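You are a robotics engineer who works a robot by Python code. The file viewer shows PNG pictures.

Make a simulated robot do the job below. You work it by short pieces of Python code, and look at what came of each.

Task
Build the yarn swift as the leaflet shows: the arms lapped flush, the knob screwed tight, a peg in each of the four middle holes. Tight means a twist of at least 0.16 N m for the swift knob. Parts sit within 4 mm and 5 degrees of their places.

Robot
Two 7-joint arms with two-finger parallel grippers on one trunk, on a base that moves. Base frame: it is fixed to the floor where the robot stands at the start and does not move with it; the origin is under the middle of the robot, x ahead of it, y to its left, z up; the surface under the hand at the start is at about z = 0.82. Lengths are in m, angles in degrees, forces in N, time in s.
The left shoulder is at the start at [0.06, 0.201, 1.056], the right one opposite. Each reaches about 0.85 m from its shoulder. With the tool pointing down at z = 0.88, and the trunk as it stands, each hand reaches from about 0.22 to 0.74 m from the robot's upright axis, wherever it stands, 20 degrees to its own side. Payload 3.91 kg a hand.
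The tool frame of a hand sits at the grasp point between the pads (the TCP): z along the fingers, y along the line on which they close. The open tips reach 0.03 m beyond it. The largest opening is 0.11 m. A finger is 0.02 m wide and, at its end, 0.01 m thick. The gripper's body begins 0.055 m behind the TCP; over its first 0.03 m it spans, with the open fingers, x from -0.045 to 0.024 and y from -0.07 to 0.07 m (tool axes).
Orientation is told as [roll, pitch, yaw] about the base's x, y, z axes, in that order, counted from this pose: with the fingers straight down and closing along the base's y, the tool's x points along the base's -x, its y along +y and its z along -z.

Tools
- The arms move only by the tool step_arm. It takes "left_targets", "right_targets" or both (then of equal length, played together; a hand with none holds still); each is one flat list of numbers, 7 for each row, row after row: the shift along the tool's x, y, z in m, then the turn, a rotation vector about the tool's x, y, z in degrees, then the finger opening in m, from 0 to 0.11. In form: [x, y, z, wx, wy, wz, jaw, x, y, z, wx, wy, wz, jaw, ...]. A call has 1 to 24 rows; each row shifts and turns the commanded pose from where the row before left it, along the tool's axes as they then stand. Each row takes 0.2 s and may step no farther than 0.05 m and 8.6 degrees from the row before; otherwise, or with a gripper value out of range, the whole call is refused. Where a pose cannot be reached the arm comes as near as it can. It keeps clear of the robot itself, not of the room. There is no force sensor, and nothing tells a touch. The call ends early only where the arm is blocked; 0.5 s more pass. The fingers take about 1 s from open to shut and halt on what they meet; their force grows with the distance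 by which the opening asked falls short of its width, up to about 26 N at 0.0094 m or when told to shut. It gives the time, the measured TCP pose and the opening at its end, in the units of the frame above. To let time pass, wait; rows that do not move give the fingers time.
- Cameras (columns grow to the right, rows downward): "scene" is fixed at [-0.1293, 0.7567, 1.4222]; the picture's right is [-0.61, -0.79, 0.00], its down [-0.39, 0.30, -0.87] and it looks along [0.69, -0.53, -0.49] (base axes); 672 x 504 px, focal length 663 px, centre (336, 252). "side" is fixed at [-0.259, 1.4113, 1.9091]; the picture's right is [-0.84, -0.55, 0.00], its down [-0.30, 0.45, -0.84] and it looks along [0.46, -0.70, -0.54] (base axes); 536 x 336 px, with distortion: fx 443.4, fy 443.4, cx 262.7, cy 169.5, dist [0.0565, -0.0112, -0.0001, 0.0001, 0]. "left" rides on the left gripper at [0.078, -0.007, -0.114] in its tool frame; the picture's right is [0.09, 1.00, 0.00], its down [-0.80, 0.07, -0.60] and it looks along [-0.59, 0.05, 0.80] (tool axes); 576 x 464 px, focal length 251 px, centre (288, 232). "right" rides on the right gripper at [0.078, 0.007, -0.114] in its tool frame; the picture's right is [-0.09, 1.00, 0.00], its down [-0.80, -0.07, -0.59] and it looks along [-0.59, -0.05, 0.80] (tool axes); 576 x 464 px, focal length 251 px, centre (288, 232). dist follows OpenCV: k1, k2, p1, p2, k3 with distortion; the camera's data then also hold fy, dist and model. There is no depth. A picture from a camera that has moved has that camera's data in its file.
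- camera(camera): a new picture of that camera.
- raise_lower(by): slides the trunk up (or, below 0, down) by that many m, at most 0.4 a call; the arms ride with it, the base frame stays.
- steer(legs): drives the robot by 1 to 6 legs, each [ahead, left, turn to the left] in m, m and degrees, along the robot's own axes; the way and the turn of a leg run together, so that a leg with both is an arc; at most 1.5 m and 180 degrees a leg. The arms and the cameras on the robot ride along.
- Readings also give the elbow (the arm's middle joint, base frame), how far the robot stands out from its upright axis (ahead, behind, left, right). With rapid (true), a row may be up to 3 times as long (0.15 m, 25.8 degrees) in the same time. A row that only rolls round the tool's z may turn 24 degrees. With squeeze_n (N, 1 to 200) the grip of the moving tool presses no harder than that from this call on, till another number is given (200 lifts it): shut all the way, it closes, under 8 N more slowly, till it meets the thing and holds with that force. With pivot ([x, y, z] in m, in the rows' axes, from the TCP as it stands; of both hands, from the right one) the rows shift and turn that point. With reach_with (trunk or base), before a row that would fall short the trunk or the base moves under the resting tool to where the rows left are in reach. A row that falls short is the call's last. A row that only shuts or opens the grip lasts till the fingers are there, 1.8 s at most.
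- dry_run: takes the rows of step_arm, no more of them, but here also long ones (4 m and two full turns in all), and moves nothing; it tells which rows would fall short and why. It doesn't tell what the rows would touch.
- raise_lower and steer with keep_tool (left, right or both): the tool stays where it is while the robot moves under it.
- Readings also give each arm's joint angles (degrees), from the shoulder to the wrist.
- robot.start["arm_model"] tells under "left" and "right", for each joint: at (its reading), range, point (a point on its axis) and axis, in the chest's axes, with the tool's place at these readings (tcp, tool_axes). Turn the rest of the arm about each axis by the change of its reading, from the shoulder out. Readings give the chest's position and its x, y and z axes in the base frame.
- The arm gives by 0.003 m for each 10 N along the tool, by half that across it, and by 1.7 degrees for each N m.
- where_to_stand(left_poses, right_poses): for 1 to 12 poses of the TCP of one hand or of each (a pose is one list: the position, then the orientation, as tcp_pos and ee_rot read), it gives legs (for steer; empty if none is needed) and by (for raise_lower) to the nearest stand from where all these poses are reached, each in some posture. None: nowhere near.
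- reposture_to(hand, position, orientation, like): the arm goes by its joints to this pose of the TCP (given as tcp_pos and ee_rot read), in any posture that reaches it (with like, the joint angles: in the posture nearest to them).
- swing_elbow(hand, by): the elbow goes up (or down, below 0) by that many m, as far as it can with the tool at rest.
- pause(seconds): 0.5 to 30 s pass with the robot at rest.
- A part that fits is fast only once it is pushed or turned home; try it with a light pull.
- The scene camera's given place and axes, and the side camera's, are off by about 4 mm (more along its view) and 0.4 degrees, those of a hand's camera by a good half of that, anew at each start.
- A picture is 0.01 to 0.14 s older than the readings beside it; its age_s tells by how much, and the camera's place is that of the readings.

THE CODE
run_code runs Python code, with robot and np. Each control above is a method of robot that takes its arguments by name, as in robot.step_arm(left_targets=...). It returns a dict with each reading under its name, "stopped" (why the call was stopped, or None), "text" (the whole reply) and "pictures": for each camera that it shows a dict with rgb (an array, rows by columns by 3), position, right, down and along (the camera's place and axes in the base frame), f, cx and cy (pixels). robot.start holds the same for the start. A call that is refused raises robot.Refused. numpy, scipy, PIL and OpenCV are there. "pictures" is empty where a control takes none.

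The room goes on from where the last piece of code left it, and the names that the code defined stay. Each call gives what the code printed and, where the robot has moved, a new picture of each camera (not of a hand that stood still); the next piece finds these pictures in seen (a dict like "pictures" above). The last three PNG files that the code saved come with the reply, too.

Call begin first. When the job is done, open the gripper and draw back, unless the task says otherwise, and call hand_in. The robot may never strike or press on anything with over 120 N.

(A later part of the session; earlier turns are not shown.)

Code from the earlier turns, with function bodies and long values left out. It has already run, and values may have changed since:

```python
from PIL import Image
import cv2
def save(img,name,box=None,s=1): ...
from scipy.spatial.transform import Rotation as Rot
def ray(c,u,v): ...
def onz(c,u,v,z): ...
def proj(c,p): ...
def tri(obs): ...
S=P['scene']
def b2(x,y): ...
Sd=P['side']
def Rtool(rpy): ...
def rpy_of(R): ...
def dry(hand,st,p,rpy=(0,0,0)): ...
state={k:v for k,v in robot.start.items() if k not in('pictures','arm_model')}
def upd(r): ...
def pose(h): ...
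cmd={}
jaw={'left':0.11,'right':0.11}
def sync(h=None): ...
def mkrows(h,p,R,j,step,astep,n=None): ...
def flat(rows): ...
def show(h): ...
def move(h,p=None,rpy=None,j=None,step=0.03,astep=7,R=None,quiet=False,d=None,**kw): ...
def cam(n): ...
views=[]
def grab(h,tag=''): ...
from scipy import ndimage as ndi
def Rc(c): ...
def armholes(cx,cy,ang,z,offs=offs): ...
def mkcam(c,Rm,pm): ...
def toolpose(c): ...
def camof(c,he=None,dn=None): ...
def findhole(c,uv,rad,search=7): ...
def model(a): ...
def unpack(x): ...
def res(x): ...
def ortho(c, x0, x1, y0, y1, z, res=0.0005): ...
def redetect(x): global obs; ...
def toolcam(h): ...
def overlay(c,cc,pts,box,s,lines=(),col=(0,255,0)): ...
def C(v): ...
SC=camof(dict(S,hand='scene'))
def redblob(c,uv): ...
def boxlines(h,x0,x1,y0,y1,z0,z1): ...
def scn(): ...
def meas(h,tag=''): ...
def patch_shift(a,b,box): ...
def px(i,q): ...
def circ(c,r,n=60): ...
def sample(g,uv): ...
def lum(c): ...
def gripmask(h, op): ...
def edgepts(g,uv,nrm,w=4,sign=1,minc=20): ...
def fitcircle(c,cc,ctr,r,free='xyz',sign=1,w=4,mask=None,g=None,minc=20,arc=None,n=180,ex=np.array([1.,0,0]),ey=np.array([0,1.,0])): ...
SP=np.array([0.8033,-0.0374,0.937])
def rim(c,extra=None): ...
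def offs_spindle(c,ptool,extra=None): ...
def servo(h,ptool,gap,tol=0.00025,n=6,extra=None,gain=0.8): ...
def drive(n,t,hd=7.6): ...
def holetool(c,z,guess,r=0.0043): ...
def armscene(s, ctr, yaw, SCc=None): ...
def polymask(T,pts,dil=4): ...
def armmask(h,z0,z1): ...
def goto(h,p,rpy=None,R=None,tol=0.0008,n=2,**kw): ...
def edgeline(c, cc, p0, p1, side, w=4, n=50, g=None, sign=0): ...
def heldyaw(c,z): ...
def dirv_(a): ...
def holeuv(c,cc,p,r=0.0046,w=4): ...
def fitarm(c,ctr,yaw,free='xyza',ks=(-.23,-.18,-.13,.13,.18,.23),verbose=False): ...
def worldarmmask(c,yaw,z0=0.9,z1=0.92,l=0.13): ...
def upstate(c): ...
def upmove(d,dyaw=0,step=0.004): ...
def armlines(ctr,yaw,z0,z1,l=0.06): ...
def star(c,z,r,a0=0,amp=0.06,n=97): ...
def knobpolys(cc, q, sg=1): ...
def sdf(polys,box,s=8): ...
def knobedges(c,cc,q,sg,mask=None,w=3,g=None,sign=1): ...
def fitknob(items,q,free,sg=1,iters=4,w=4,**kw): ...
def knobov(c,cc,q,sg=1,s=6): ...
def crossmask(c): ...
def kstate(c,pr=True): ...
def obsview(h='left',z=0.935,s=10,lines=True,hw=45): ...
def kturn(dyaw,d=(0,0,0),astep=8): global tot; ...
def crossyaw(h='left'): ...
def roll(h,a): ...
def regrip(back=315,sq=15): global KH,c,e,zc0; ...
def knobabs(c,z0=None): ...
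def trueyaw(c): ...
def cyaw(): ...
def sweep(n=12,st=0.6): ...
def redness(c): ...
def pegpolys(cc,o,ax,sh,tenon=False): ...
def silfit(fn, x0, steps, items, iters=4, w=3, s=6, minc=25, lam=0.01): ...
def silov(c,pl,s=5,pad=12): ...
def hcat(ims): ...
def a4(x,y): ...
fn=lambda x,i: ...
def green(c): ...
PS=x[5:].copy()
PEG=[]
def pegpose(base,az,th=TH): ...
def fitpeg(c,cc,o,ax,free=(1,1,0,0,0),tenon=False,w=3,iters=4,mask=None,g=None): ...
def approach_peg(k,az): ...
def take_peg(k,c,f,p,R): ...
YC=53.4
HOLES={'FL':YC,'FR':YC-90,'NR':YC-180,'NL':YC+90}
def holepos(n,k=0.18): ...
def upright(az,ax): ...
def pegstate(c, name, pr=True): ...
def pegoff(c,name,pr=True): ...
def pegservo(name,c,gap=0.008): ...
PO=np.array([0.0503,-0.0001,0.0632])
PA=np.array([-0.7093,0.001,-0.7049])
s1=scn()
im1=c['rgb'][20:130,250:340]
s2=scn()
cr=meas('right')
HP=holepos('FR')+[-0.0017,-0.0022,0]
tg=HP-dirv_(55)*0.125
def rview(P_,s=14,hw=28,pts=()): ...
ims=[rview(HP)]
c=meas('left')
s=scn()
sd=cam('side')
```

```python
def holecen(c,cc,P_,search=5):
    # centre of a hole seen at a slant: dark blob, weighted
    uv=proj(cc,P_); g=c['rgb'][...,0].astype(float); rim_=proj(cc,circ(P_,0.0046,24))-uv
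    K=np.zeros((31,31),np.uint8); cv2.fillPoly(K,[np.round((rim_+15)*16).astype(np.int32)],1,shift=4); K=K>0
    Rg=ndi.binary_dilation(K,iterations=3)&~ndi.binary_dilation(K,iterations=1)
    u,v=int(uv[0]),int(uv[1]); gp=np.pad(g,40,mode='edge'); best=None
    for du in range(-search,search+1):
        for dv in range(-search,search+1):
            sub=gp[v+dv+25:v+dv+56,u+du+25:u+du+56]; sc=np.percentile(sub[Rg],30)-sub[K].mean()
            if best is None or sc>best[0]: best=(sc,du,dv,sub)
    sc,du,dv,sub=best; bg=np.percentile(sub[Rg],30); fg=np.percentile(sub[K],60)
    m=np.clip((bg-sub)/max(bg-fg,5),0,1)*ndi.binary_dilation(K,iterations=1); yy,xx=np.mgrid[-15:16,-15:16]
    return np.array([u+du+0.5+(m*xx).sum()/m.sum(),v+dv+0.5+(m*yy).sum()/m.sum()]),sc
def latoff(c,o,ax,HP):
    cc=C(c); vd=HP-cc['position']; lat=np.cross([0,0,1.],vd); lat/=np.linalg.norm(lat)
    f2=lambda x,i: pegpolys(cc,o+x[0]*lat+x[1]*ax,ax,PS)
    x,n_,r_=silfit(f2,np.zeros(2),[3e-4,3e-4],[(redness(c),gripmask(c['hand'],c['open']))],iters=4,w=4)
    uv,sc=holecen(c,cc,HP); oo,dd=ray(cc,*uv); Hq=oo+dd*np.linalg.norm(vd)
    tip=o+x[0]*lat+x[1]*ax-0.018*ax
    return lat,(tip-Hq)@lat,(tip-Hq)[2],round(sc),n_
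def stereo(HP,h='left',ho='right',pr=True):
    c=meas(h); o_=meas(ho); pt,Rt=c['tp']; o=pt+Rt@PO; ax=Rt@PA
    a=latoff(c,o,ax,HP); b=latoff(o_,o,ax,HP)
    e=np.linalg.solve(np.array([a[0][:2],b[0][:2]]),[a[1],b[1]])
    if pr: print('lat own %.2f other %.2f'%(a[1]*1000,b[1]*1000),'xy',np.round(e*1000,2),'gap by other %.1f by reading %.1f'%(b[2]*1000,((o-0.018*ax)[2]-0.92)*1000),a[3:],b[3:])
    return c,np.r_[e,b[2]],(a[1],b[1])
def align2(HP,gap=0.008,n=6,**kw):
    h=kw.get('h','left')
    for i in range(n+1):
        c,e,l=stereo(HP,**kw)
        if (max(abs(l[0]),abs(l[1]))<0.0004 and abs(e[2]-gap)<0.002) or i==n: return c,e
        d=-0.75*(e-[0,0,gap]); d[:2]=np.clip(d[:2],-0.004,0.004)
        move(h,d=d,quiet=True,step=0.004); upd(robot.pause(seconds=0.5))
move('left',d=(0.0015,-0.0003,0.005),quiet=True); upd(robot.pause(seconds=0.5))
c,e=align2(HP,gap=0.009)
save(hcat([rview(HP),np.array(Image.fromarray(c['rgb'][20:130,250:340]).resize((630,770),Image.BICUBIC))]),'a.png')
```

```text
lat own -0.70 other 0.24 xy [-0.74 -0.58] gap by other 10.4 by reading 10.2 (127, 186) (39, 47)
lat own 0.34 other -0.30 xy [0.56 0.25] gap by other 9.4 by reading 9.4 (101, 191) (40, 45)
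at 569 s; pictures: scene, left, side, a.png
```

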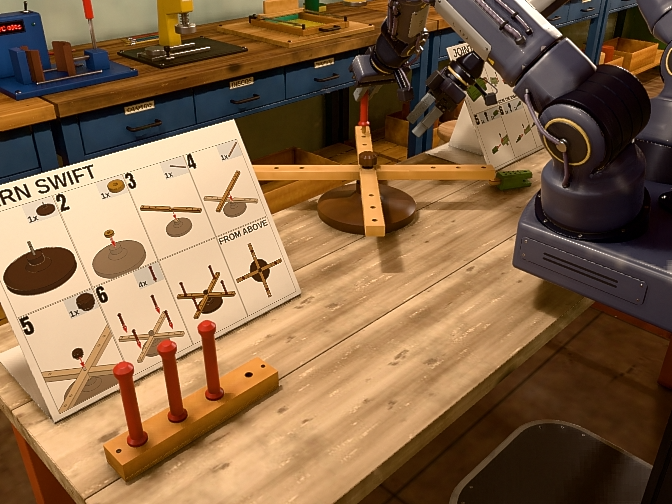

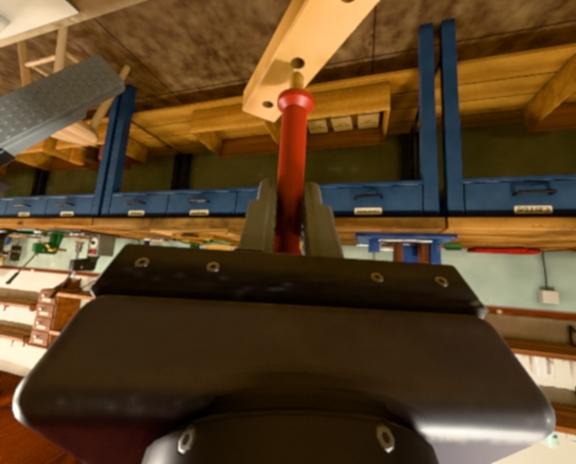

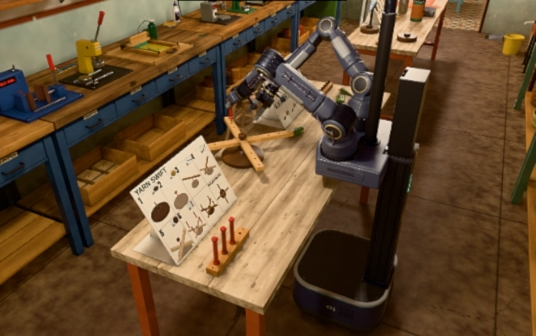

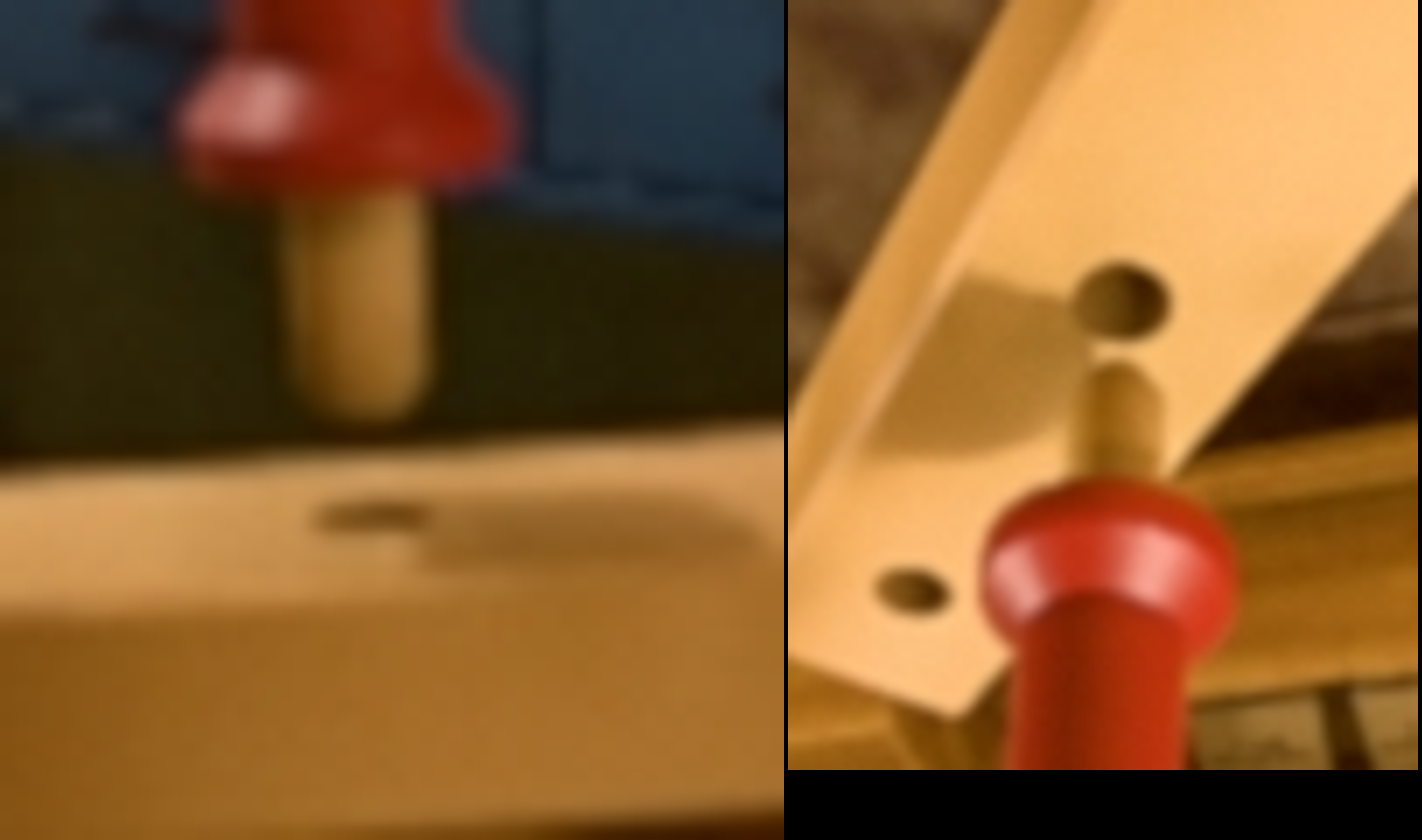

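```python
def dipmm(ref,o,Pq):
    cc=C(ref); u,v=proj(cc,Pq).astype(int); sh=patch_shift(ref,o,(u-12,v-12,u+12,v+12))
    dv=proj(cc,Pq-[0,0,0.001])-proj(cc,Pq); return float(sh@dv/(dv@dv))
def lower(HP,name,steps,ref,h='left',ho='right',maxdip=2.5,k=0.145):
    ims=[]; Pq=HP+(k-0.18)*dirv_(HOLES[name])-[0,0,0.004]
    for dz in steps:
        move(h,d=(0,0,-dz),quiet=True,step=0.002); upd(robot.pause(seconds=0.5)); c=meas(h); o=meas(ho); pt,Rt=c['tp']
        dip=dipmm(ref,o,Pq)*0.18/k; zc=(pt+Rt@PO)[2]
        print('collar over level arm %.1f dip %.1f -> gap %.1f lag %.1f'%((zc-0.92)*1000,dip,(zc-0.92)*1000+dip,(pt[2]-cmd[h][0][2])*1000),state[h+'_opening'])
        cc=C(ref); u,v=proj(cc,HP).astype(int); ims.append(overlay(o,cc,[],(u-22,v-22,u+22,v+38),8)[::-1,::-1])
        if dip>maxdip: print('arm gives'); break
    return c,ims
ref=meas('right')
c,ims=lower(HP,'FR',(0.007,0.003,0.002,0.002,0.002),ref)
save(hcat(ims),'a.png')
```

```text
collar over level arm 20.6 dip 0.0 -> gap 20.6 lag -0.0 0.0149
collar over level arm 17.0 dip 0.0 -> gap 17.1 lag -0.6 0.0149
collar over level arm 15.0 dip 0.2 -> gap 15.2 lag -0.6 0.0149
collar over level arm 13.2 dip 0.3 -> gap 13.5 lag -0.4 0.0149
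collar over level arm 12.1 dip 0.2 -> gap 12.3 lag 0.5 0.0149
at 575 s; pictures: scene, left, side, a.png
```

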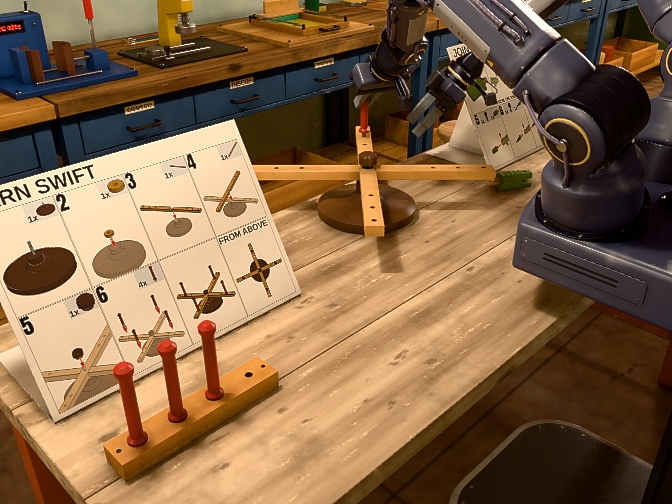

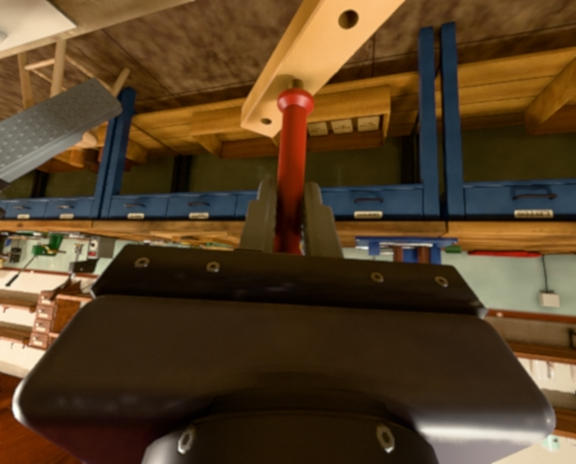

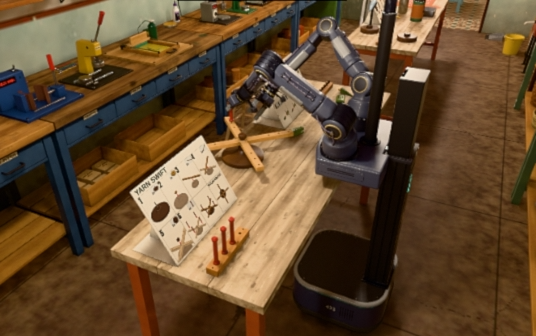

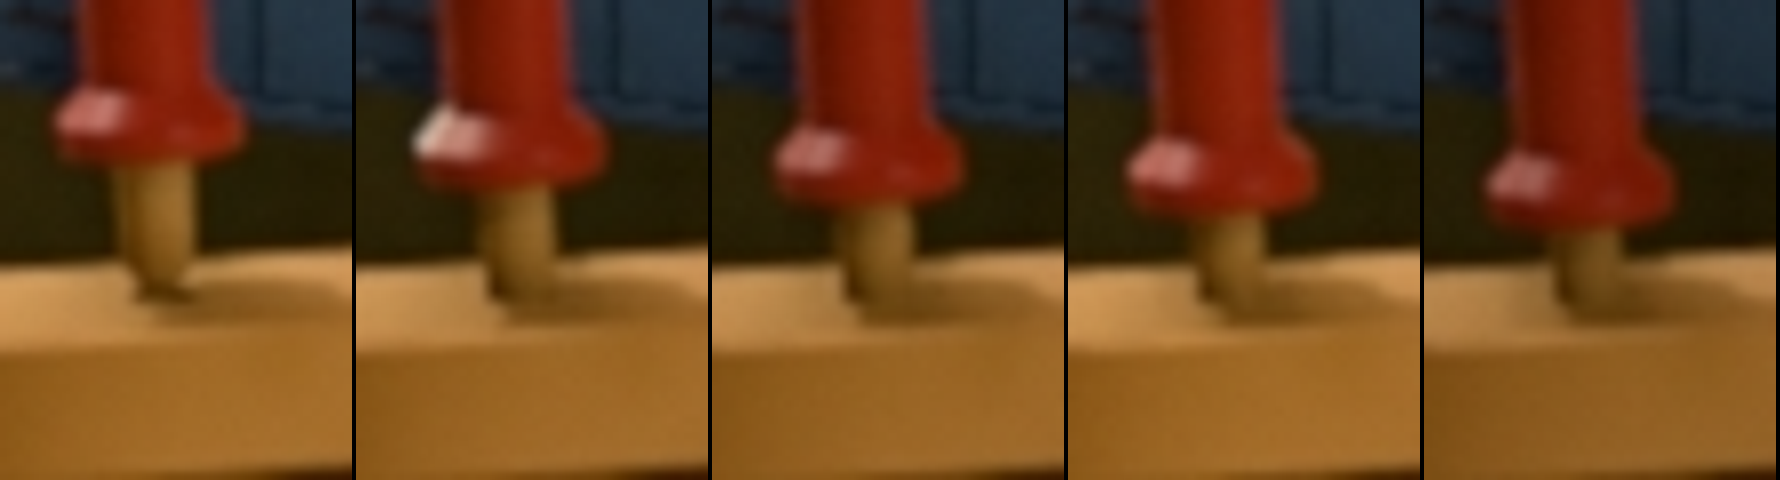

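```python
c,ims=lower(HP,'FR',(0.003,0.003,0.002,0.002,0.002,0.0015,0.0015),ref,maxdip=2.0)
save(hcat(ims[-5:]),'a.png')
```

```text
collar over level arm 9.0 dip -0.0 -> gap 9.0 lag 0.4 0.0149
collar over level arm 4.1 dip 0.1 -> gap 4.2 lag -1.5 0.0149
collar over level arm 3.5 dip 0.1 -> gap 3.6 lag -0.1 0.0149
collar over level arm 0.4 dip 0.1 -> gap 0.5 lag -1.2 0.0149
collar over level arm -1.0 dip 0.1 -> gap -0.9 lag -0.6 0.0149
collar over level arm -1.5 dip 1.3 -> gap -0.2 lag 0.3 0.0149
collar over level arm -3.1 dip 3.0 -> gap -0.0 lag 0.3 0.0149
arm gives
at 583 s; pictures: scene, left, side, a.png
```

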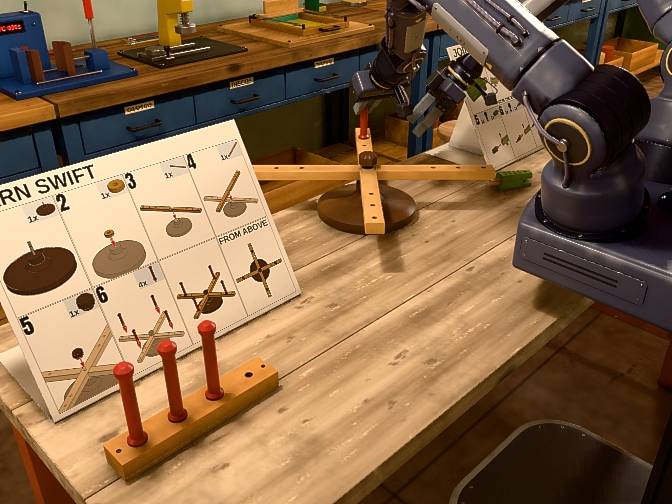

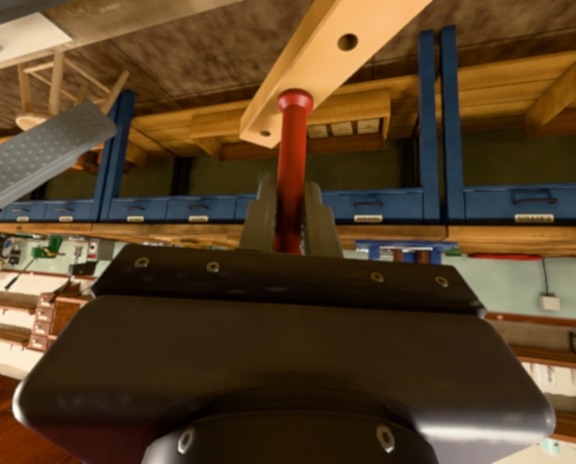

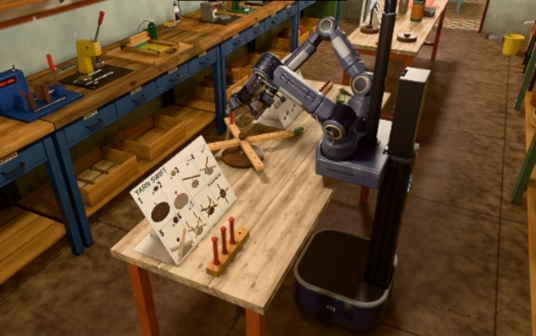

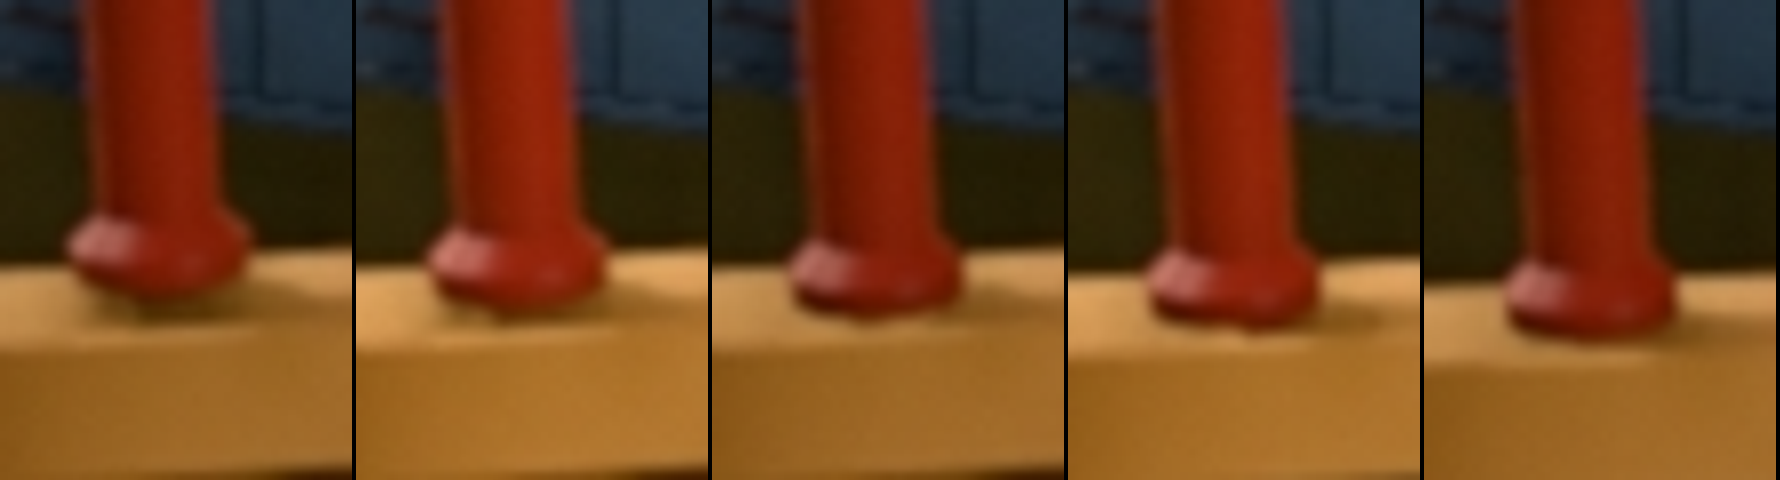

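```python
c,ims=lower(HP,'FR',(-0.003,-0.002,-0.002),ref,maxdip=9)
save(hcat(ims),'a.png')
```

```text
collar over level arm -0.1 dip 0.0 -> gap -0.1 lag 0.3 0.0149
collar over level arm 1.6 dip 0.1 -> gap 1.6 lag -0.0 0.0149
collar over level arm 4.0 dip 0.1 -> gap 4.1 lag 0.4 0.0149
at 586 s; pictures: scene, left, side, a.png
```

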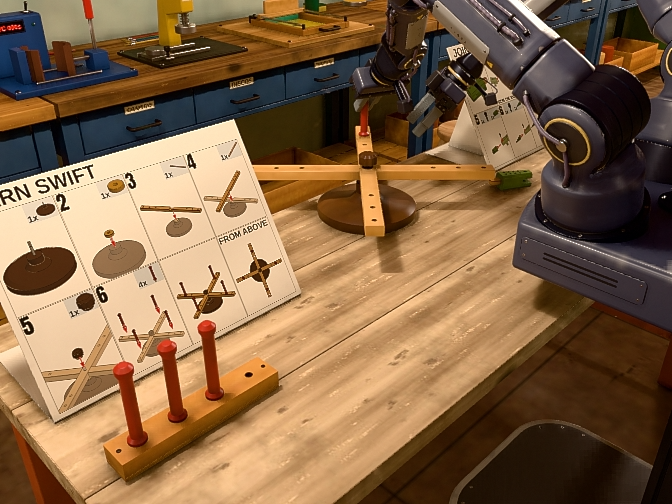

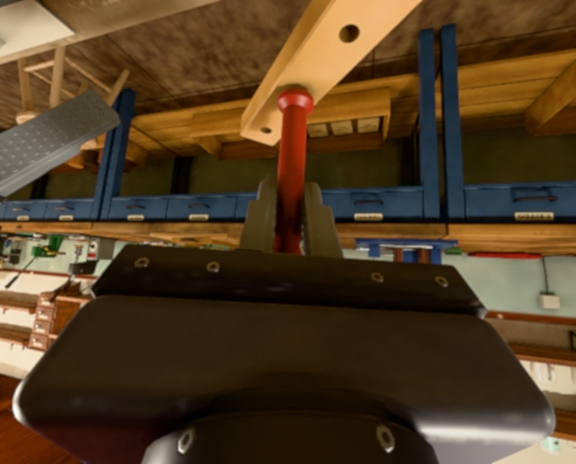

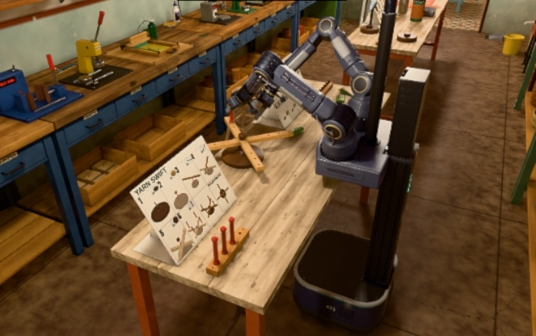

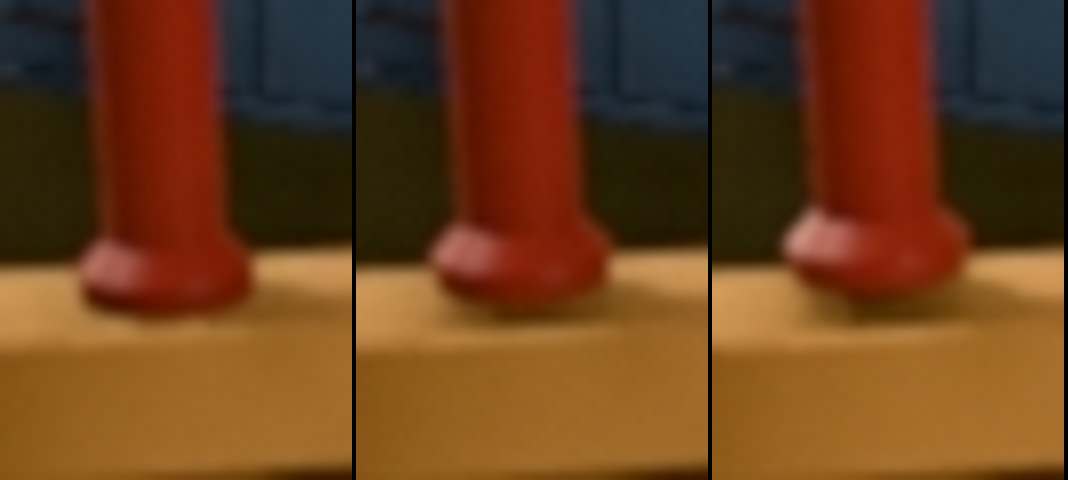

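```python
c,ims=lower(HP,'FR',(0.004,0.001),ref,maxdip=2)
def release(h='left'):
    move(h,j=0.04,quiet=True); upd(robot.pause(seconds=0.5)); R=cmd[h][1]
    move(h,cmd[h][0]-R[:,2]*0.075,step=0.01); upd(robot.pause(seconds=0.5)); return meas(h)
c=release(); o=meas('right')
def checkpeg(vs,P_):
    cams=[C(v) if v['hand']!='scene' else SC for v in vs]; its=[(redness(v),gripmask(v['hand'],v['open']) if v['hand']!='scene' else None) for v in vs]
    f2=lambda x,i: pegpolys(cams[i],x[:3],[x[3],x[4],1],PS)
    x,n_,r_=silfit(f2,np.r_[P_,0,0],[3e-4,3e-4,3e-4,.003,.003],its,iters=5,w=5)
    print('peg at',x[:3],'r',round(np.hypot(*(x[:2]-SP[:2])),4),'tilt deg',np.round(np.degrees(x[3:]),1),n_,round(r_,2)); return x,f2
x,f2=checkpeg([c,o],HP); print('dip',dipmm(ref,o,HP-0.035*dirv_(HOLES['FR'])-[0,0,0.004]))
save(hcat([silov(c,f2(x,0),5,20)[::-1,::-1],rview(HP)]),'a.png')
```

```text
collar over level arm -0.4 dip 0.1 -> gap -0.2 lag 0.0 0.0149
collar over level arm -1.8 dip 0.5 -> gap -1.2 lag -0.4 0.0149
left t=591.5 p=[ 0.8853 -0.1333  1.0516] rpy=[0.2, -45.1, -12.5] open=0.04 err_mm=[-1.1  0.3 -0.1] rerr=[-0.02  0.08 -0.36] q=[-4.2, 43.7, 20.5, 100.1, 78.5, -24.7, -100.5]
peg at [ 0.9469 -0.1458  0.9214] r 0.1799 tilt deg [-1.8 -0.3] 372 0.79
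dip 0.18016670077783428
at 592 s; pictures: scene, left, side, a.png
```

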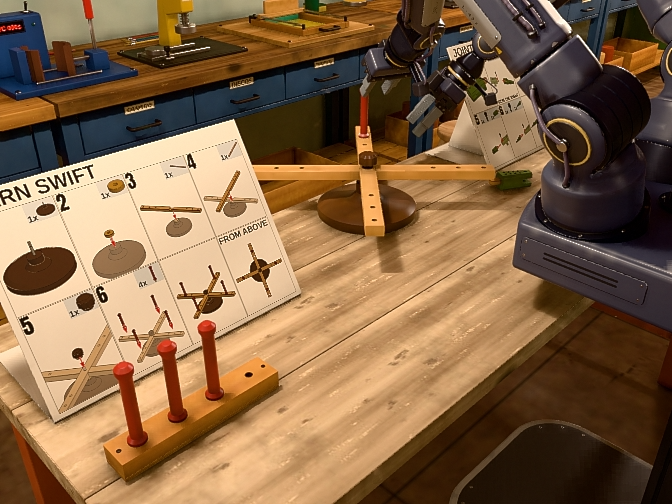

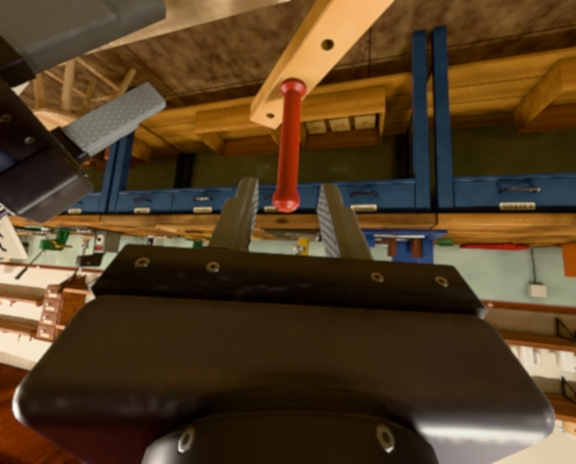

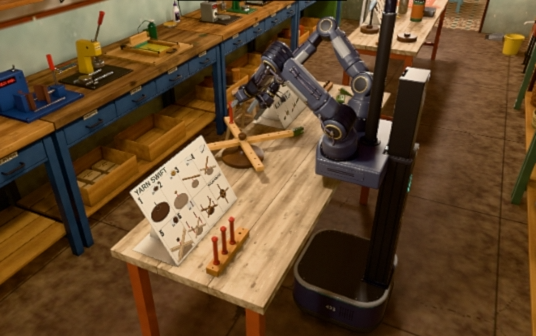

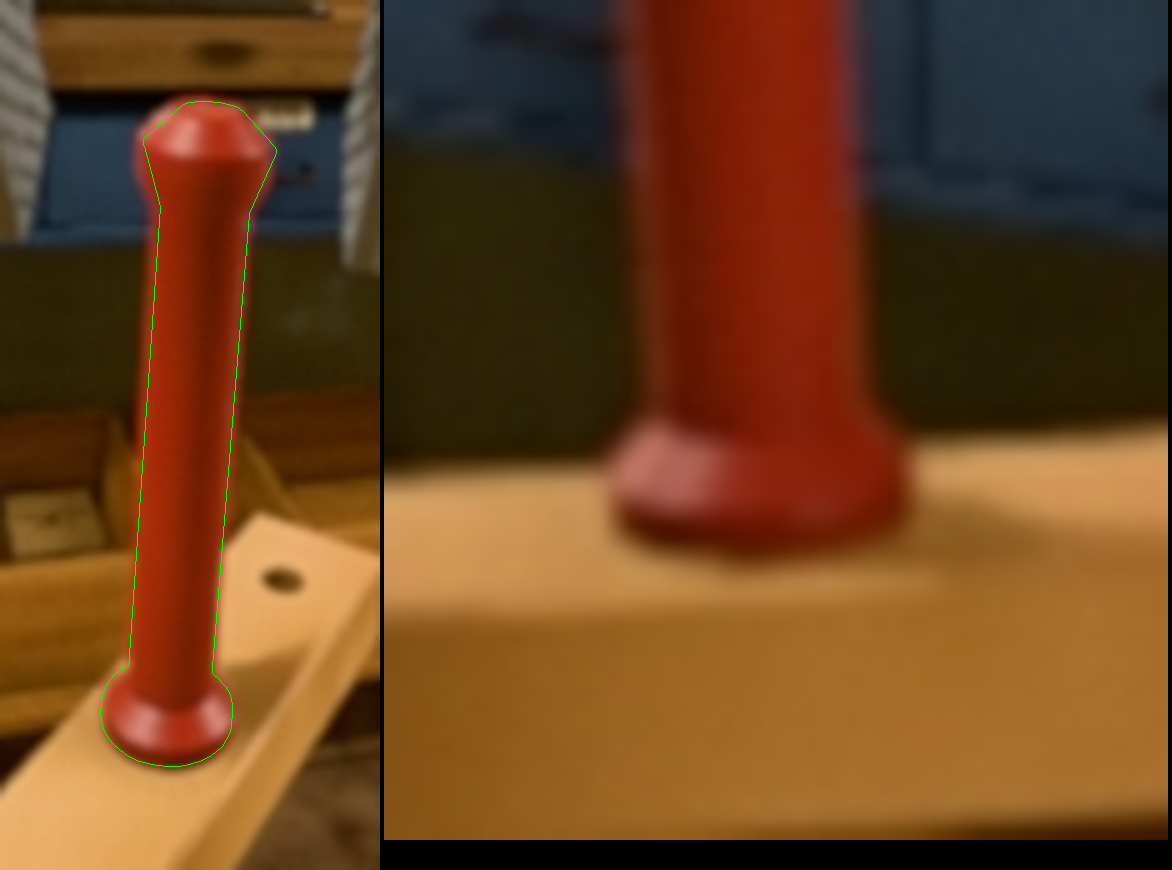

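```python
from scipy.spatial import cKDTree
def boxpts(x0,x1,y0,y1,z0,z1,s=0.008):
    return np.stack(np.meshgrid(*[np.linspace(a,b,max(2,int((b-a)/s)+2)) for a,b in((x0,x1),(y0,y1),(z0,z1))]),-1).reshape(-1,3)
def handpts(p,R,op):
    w=boxpts(-.05,.05,-.05,.05,-.26,-.11,0.012); w=w[np.hypot(w[:,0],w[:,1])<0.053]
    pts=np.vstack([boxpts(-.01,.01,op/2,op/2+.018,-.055,.03),boxpts(-.01,.01,-op/2-.018,-op/2,-.055,.03),boxpts(-.024,.024,-.07,.07,-.11,-.055),boxpts(-.048,-.02,-.02,.02,-.11,-.055),w,boxpts(.06,.115,-.028,.028,-.155,-.10)])
    return p+pts@R.T
def quadpts(a,b,d): 
    u,v=np.meshgrid(np.linspace(0,1,40),np.linspace(0,1,40)); return np.array(a)+u.reshape(-1,1)*(np.array(b)-a)+v.reshape(-1,1)*(np.array(d)-a)
def pegpts(b): return boxpts(-.01,.01,-.01,.01,0,.112)+b
placed=['FR']
def obstacles():
    ob={'leaflet':quadpts([.632,.244,.82],[.577,.659,.82],[.79,.254,1.085]),'caiman':quadpts([.789,-.397,.82],[.843,-.809,.82],[.95,-.378,1.095]),'knob':boxpts(-.019,.019,-.019,.019,.92,.95)+SP*[1,1,0]}
    ob['cross']=np.vstack([boxpts(-.25,.25,-.016,.016,.9,.92)@Rot.from_euler('z',a,degrees=True).as_matrix().T+SP*[1,1,0] for a in(YC,YC-90)])
    for n in placed: ob[n]=pegpts(holepos(n))
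    return ob
def clear(pts,extra={}):
    T=cKDTree(pts); return {k:int(T.query(v)[0].min()*1000) for k,v in {**obstacles(),**extra}.items()}
def obspose(name,az,dist,z,th=40): 
    p=holepos(name)-dirv_(az)*dist; p[2]=z; return p,Rtool((0,-th,az))
def plan(name,azl,azr,dist,z,th=40):
    Rl=Rtool((0,-45,azl)); Lp=np.vstack([handpts(holepos(name)+[0,0,dz]-Rl@PO-Rl[:,2]*b,Rl,0.04) for dz,b in((0,0),(0.05,0),(0,0.075))])
    Rq=handpts(*obspose(name,azr,dist,z,th),0.07)
    print(name,azl,azr,dist,z,'\n  left',clear(Lp),'\n  right',clear(Rq,{'lefthand':Lp}))
move('left',(0.76,0.02,1.12),(0,-45,0),step=0.02,astep=4)
move('right',(0.82,-0.27,1.05),(0,-30,50),step=0.015); move('right',(0.64,-0.45,1.13),(0,0,10),step=0.025)
plan('FL',-5,60,0.16,0.985); plan('FL',-10,62,0.15,0.985); plan('FL',0,68,0.17,0.985)
plan('NL',-5,70,0.13,0.965); plan('NL',-20,55,0.13,0.965)
plan('NR',-15,60,0.13,0.965); plan('NR',-10,75,0.13,0.965)
```

```text
left t=594.7 p=[0.7601 0.0219 1.1203] rpy=[-0.2, -45.2, -0.1] open=0.04 err_mm=[0.1 1.9 0.3] rerr=[-0.14 -0.2  -0.24] q=[10.1, 10.4, 17.6, 123.5, 95.4, -16.1, -112.3]
right t=597.4 p=[ 0.8208 -0.2711  1.0503] rpy=[0.1, -29.9, 49.9] open=0.0798 err_mm=[ 0.8 -1.1  0.3] rerr=[-0.02  0.13 -0.05] q=[7.4, 30.4, 20.4, 107.5, -30.1, 24.8, -12.6]
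right t=600.3 p=[ 0.6396 -0.4516  1.1302] rpy=[-0.1, -0.1, 10.1] open=0.0798 err_mm=[-0.4 -1.6  0.2] rerr=[-0.08 -0.12  0.1 ] q=[11.8, -5.6, 13.8, 121.7, -20.7, 65.6, 8.1]
FL -5 60 0.16 0.985 
  left {'leaflet': 66, 'caiman': 423, 'knob': 96, 'cross': 52, 'FR': 187} 
  right {'leaflet': 242, 'caiman': 220, 'knob': 15, 'cross': 35, 'FR': 74, 'lefthand': 65}
FL -10 62 0.15 0.985 
  left {'leaflet': 55, 'caiman': 428, 'knob': 99, 'cross': 51, 'FR': 193} 
  right {'leaflet': 239, 'caiman': 215, 'knob': 19, 'cross': 35, 'FR': 67, 'lefthand': 62}
FL 0 68 0.17 0.985 
  left {'leaflet': 76, 'caiman': 420, 'knob': 93, 'cross': 52, 'FR': 183} 
  right {'leaflet': 267, 'caiman': 177, 'knob': 5, 'cross': 35, 'FR': 45, 'lefthand': 75}
NL -5 70 0.13 0.965 
  left {'leaflet': 149, 'caiman': 459, 'knob': 125, 'cross': 52, 'FR': 310} 
  right {'leaflet': 280, 'caiman': 312, 'knob': 111, 'cross': 73, 'FR': 266, 'lefthand': 49}
NL -20 55 0.13 0.965 
  left {'leaflet': 145, 'caiman': 460, 'knob': 133, 'cross': 52, 'FR': 318} 
  right {'leaflet': 265, 'caiman': 363, 'knob': 141, 'cross': 90, 'FR': 308, 'lefthand': 49}
NR -15 60 0.13 0.965 
  left {'leaflet': 358, 'caiman': 228, 'knob': 117, 'cross': 51, 'FR': 213} 
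  right {'leaflet': 500, 'caiman': 171, 'knob': 257, 'cross': 46, 'FR': 285, 'lefthand': 49}
NR -10 75 0.13 0.965 
  left {'leaflet': 363, 'caiman': 227, 'knob': 116, 'cross': 51, 'FR': 216} 
  right {'leaflet': 520, 'caiman': 146, 'knob': 247, 'cross': 48, 'FR': 258, 'lefthand': 57}
at 600 s; pictures: scene, right, left, side
```

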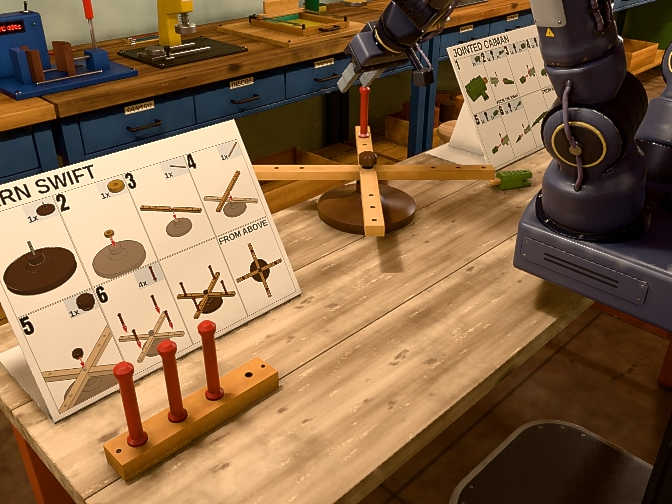

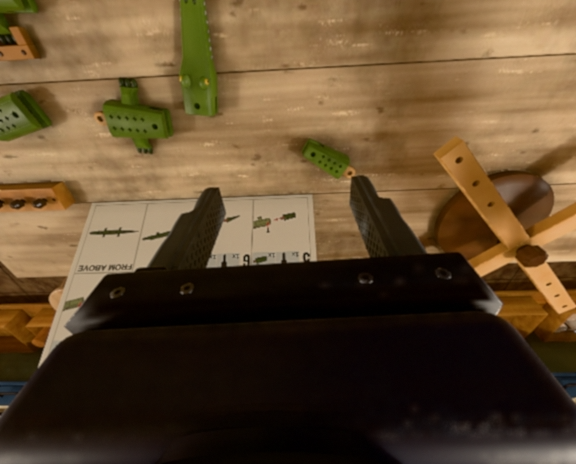

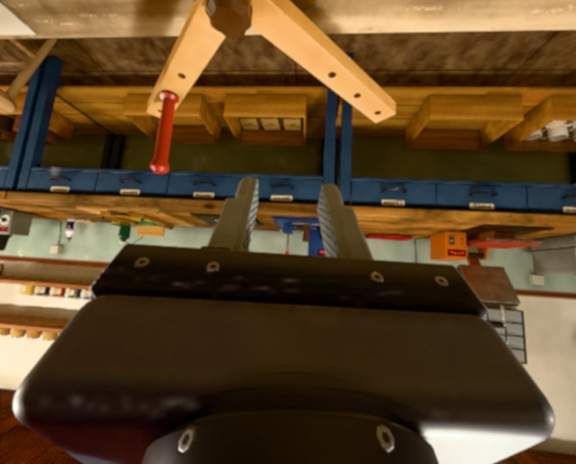

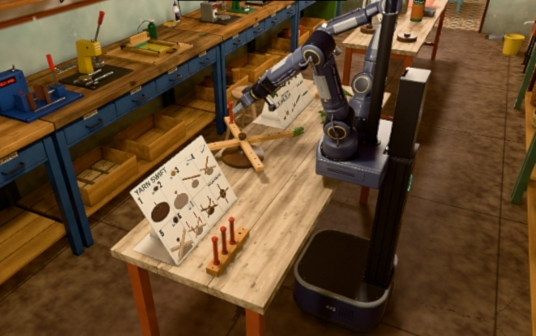

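```python
drive(0.12,-0.2); drive(-0.014,0.125)
move('left',(PEG[1][0]-0.08,PEG[1][1]-0.035,1.06),(0,-45,22),step=0.02,astep=5)
c,f,p,R=approach_peg(1,22)
```

```text
drive None n,t 0.119 -0.195 [0.1439, -0.1775, 7.4] [-0.589, 0.001] 0.04 0.0798
drive None n,t -0.014 0.121 [-0.0298, 0.1185, 7.2] [-0.589, 0.001] 0.04 0.0798
left t=606.3 p=[0.3945 0.4516 1.0602] rpy=[0.3, -45.1, 22.0] open=0.04 err_mm=[ 0.8 -0.2  0.2] rerr=[ 0.23 -0.01  0.21] q=[15.7, 15.1, 14.0, 130.7, 59.4, -29.6, -65.1]
left t=607.5 p=[0.411  0.4609 0.999 ] rpy=[0.3, -45.1, 22.0] open=0.0358 err_mm=[ 0.9 -0.2  0.6] rerr=[ 0.23 -0.01  0.21] q=[21.1, 28.2, 14.7, 128.5, 40.7, -35.9, -51.1]
left at [0.4393 0.4721 0.9561] err mm [-0.3 -0.9 -0.5] rot [-0.19 -0.24  0.15] tries 2 open 0.0358 q [24.9, 38.5, 15.6, 121.8, 33.7, -38.4, -48.7]
peg seen [0.4739 0.4864 0.8478] (325, 0.2504757344722748)
at 611 s; pictures: scene, right, left, side
```

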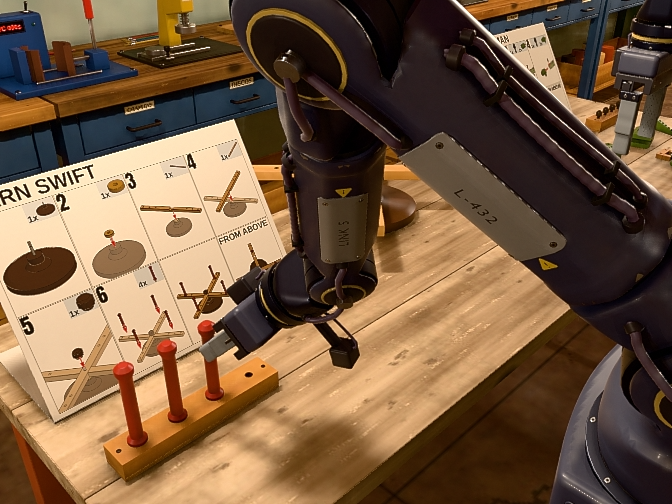

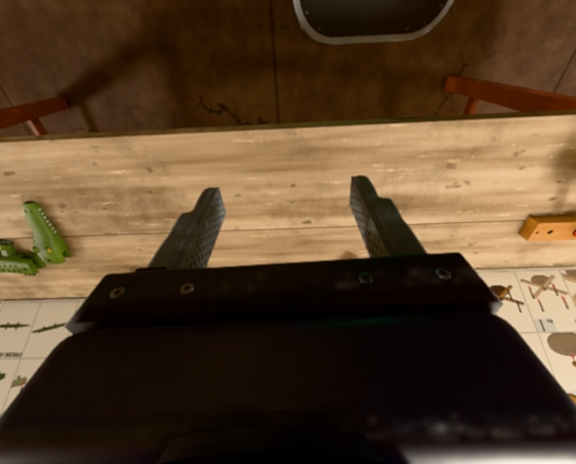

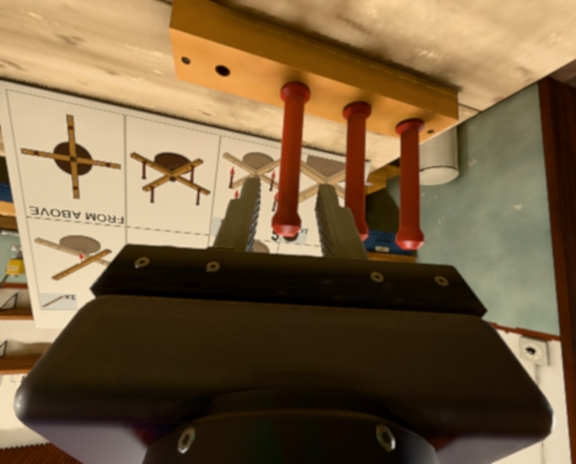

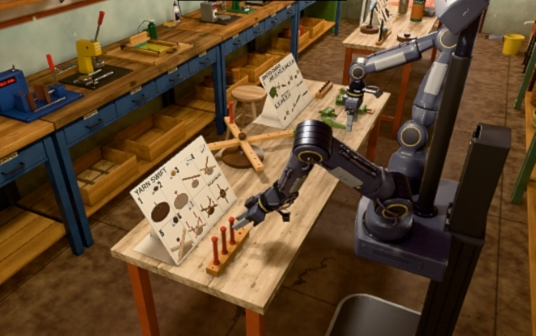

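```python
c,PO,PA,h=take_peg(1,c,f,p,R)
if 0.013<state['left_opening']<0.017:
    PO=h[0].copy(); PA=h[1].copy()
    move('left',d=(0,0,0.125),step=0.015)
    move('left',(0.44,0.37,1.09),(0,-45,5),step=0.015,astep=4)
    drive(0.10,-0.2); drive(0.27,-0.22)
    Rp=upright(-5,PA); tgt=holepos('FL')+[0,0,0.075]-Rp@PO
    print(state['left_tcp_pos'],tgt,dry('left',state,tgt,rpy_of(Rp))['text'],clear(handpts(*pose('left'),0.015)))
```

```text
grip offset tool [ 0.59 -0.19 -1.02] (341, 0.3606913983821869)
open 0.0149 in tool [ 0.0514 -0.0001  0.0618] [-0.7091 -0.0039 -0.7051] (178, 0.32714974880218506) rpy [ -0.4078 -45.1356  22.3453]
  lifted 0.005 0.0149 [ 0.0511 -0.0001  0.0621] [-0.7091  0.0012 -0.7051] (159, 0.3574593961238861)
  lifted 0.0123 0.0149 [ 0.0512 -0.0002  0.062 ] [-0.7091  0.0028 -0.7051] (176, 0.3341132402420044)
  lifted 0.0318 0.0149 [ 0.0512 -0.0002  0.062 ] [-0.7091  0.0015 -0.7051] (196, 0.3022100329399109)
left t=621.1 p=[0.4679 0.484  1.0841] rpy=[-0.3, -45.2, 22.3] open=0.0149 err_mm=[ 1.6 -0.1 -1.7] rerr=[-0.12 -0.27  0.09] q=[7.6, 19.7, 3.3, 114.0, 79.6, -21.8, -87.4]
left t=623.0 p=[0.4404 0.3699 1.0898] rpy=[-0.4, -45.2, 5.1] open=0.0149 err_mm=[ 0.4 -0.1 -0.2] rerr=[-0.26 -0.22 -0.18] q=[0.9, 16.8, 8.9, 123.8, 72.9, -20.2, -84.3]
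drive None n,t 0.105 -0.198 [0.1298, -0.182, 7.3] [-0.588, 0.002] 0.0149 0.0798
drive None n,t 0.262 -0.22 [0.2886, -0.1831, 7.4] [-0.588, 0.002] 0.0149 0.0798
[0.7629, 0.0684, 1.0882] [0.9028 0.1076 1.075 ] every row is in reach {'leaflet': 142, 'caiman': 427, 'knob': 126, 'cross': 144, 'FR': 234}
at 627 s; pictures: scene, right, left, side
```

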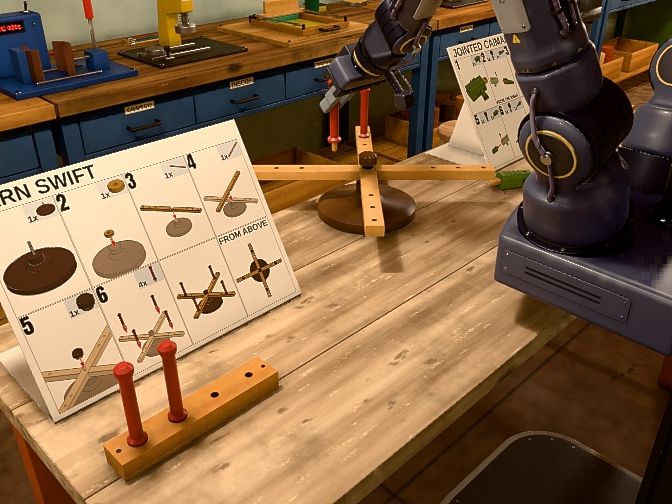

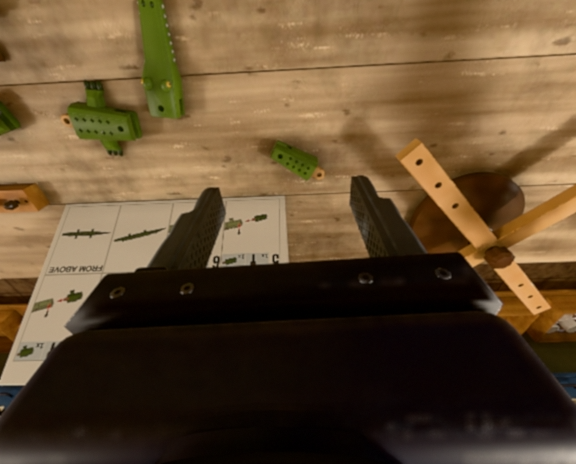

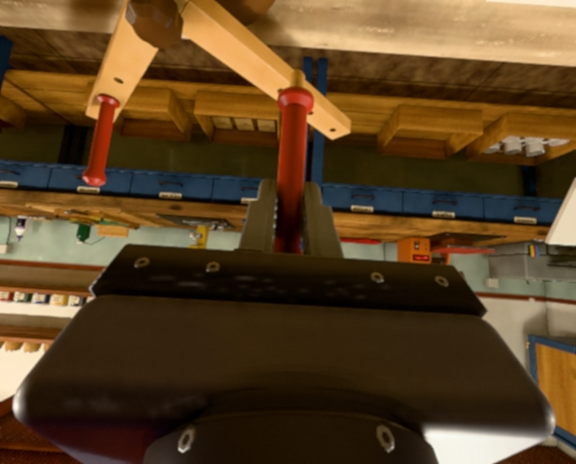

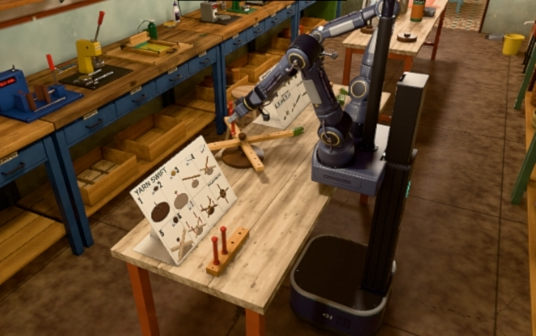

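```python
def pathclear(h,p1,R1,n=8):
    p0,R0=cmd[h]; rv=Rot.from_matrix(R0.T@R1).as_rotvec(); oh='left' if h=='right' else 'right'; ex={'otherhand':handpts(*pose(oh),state[oh+'_opening'])}
    cs=[clear(handpts(p0+(np.array(p1)-p0)*t,R0@Rot.from_rotvec(rv*t).as_matrix(),jaw[h]),ex) for t in np.linspace(0,1,n+1)]
    return {k:min(c_[k] for c_ in cs) for k in cs[0]}
def safemove(h,p1,R1,lim=22,**kw):
    pc=pathclear(h,p1,R1); k=min(pc,key=pc.get); d=dry(h,state,p1,rpy_of(R1))['text']
    print('path min',k,pc[k],d)
    if pc[k]<lim or 'every row' not in d: raise RuntimeError('not clear '+str(pc))
    r=move(h,p1,R=R1,**kw)
    if r is None: raise RuntimeError('stopped')
safemove('left',tgt,Rp,step=0.015,astep=4)
c=goto('left',holepos('FL')+[0,0,0.034]-Rp@PO,R=Rp,step=0.01,n=1)
ob=pegstate(c,'FL'); print([(o[0],o[1]) for o in ob])
HP=holepos('FL')+[o for o in ob if o[0]==0.18][0][1]
po,Ro=obspose('FL',60,0.15,1.0)
safemove('right',np.array([0.70,-0.26,1.13]),Rtool((0,-15,45)),step=0.025,astep=5)
safemove('right',po-dirv_(60)*0.04+[0,0,0.05],Ro,step=0.02,astep=5)
safemove('right',po,Ro,step=0.012); upd(robot.pause(seconds=0.5))
c,e=align2(HP,gap=0.009)
save(hcat([rview(HP),np.array(Image.fromarray(c['rgb'][20:130,250:340]).resize((630,770),Image.BICUBIC))]),'a.png')
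```

```text
path min leaflet 86 every row is in reach
left t=629.8 p=[0.9032 0.107  1.0762] rpy=[0.1, -45.2, -4.8] open=0.0149 err_mm=[ 0.4 -0.6  1.2] rerr=[-0.02 -0.04  0.27] q=[15.7, 36.4, 20.4, 92.9, 113.2, -16.5, -144.7]
left at [0.9027 0.1077 1.0343] err mm [-0.2  0.1  0.2] rot [-0.01  0.03  0.13] tries 1 open 0.0149 q [9.2, 39.6, 8.4, 94.1, 102.3, -8.1, -130.8]
[(0.18, array([ 0.0013, -0.0012,  0.    ])), (0.23, array([ 0.0016, -0.0011,  0.    ]))]
path min cross 178 every row is in reach
right t=634.5 p=[ 0.7009 -0.2585  1.1307] rpy=[0.1, -14.8, 45.1] open=0.0798 err_mm=[0.9 1.5 0.7] rerr=[-0.07  0.21  0.13] q=[1.7, 9.3, 23.2, 115.1, -23.0, 51.2, -5.1]
path min knob 70 every row is in reach
right t=637.7 p=[ 0.8158 -0.0554  1.0514] rpy=[0.1, -40.0, 59.5] open=0.0798 err_mm=[0.2 2.3 1.4] rerr=[ 0.04  0.07 -0.44] q=[-9.2, 44.5, 19.7, 97.5, -37.9, 16.1, -2.0]
path min knob 32 every row is in reach
right t=639.3 p=[ 0.8362 -0.0213  1.0022] rpy=[0.0, -39.9, 59.6] open=0.0798 err_mm=[0.6 1.8 2.2] rerr=[-0.09  0.05 -0.4 ] q=[-13.3, 54.4, 14.9, 90.2, -39.3, 12.4, -0.6]
lat own 2.09 other 1.77 xy [-0.75  2.13] gap by other 16.3 by reading 15.9 (99, 190) (26, 95)
lat own 0.12 other -0.98 xy [1.22 0.09] gap by other 11.4 by reading 10.2 (76, 191) (26, 105)
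lat own 0.21 other 0.04 xy [0.08 0.21] gap by other 9.4 by reading 7.9 (61, 189) (27, 106)
at 643 s; pictures: scene, right, left, side, a.png
```

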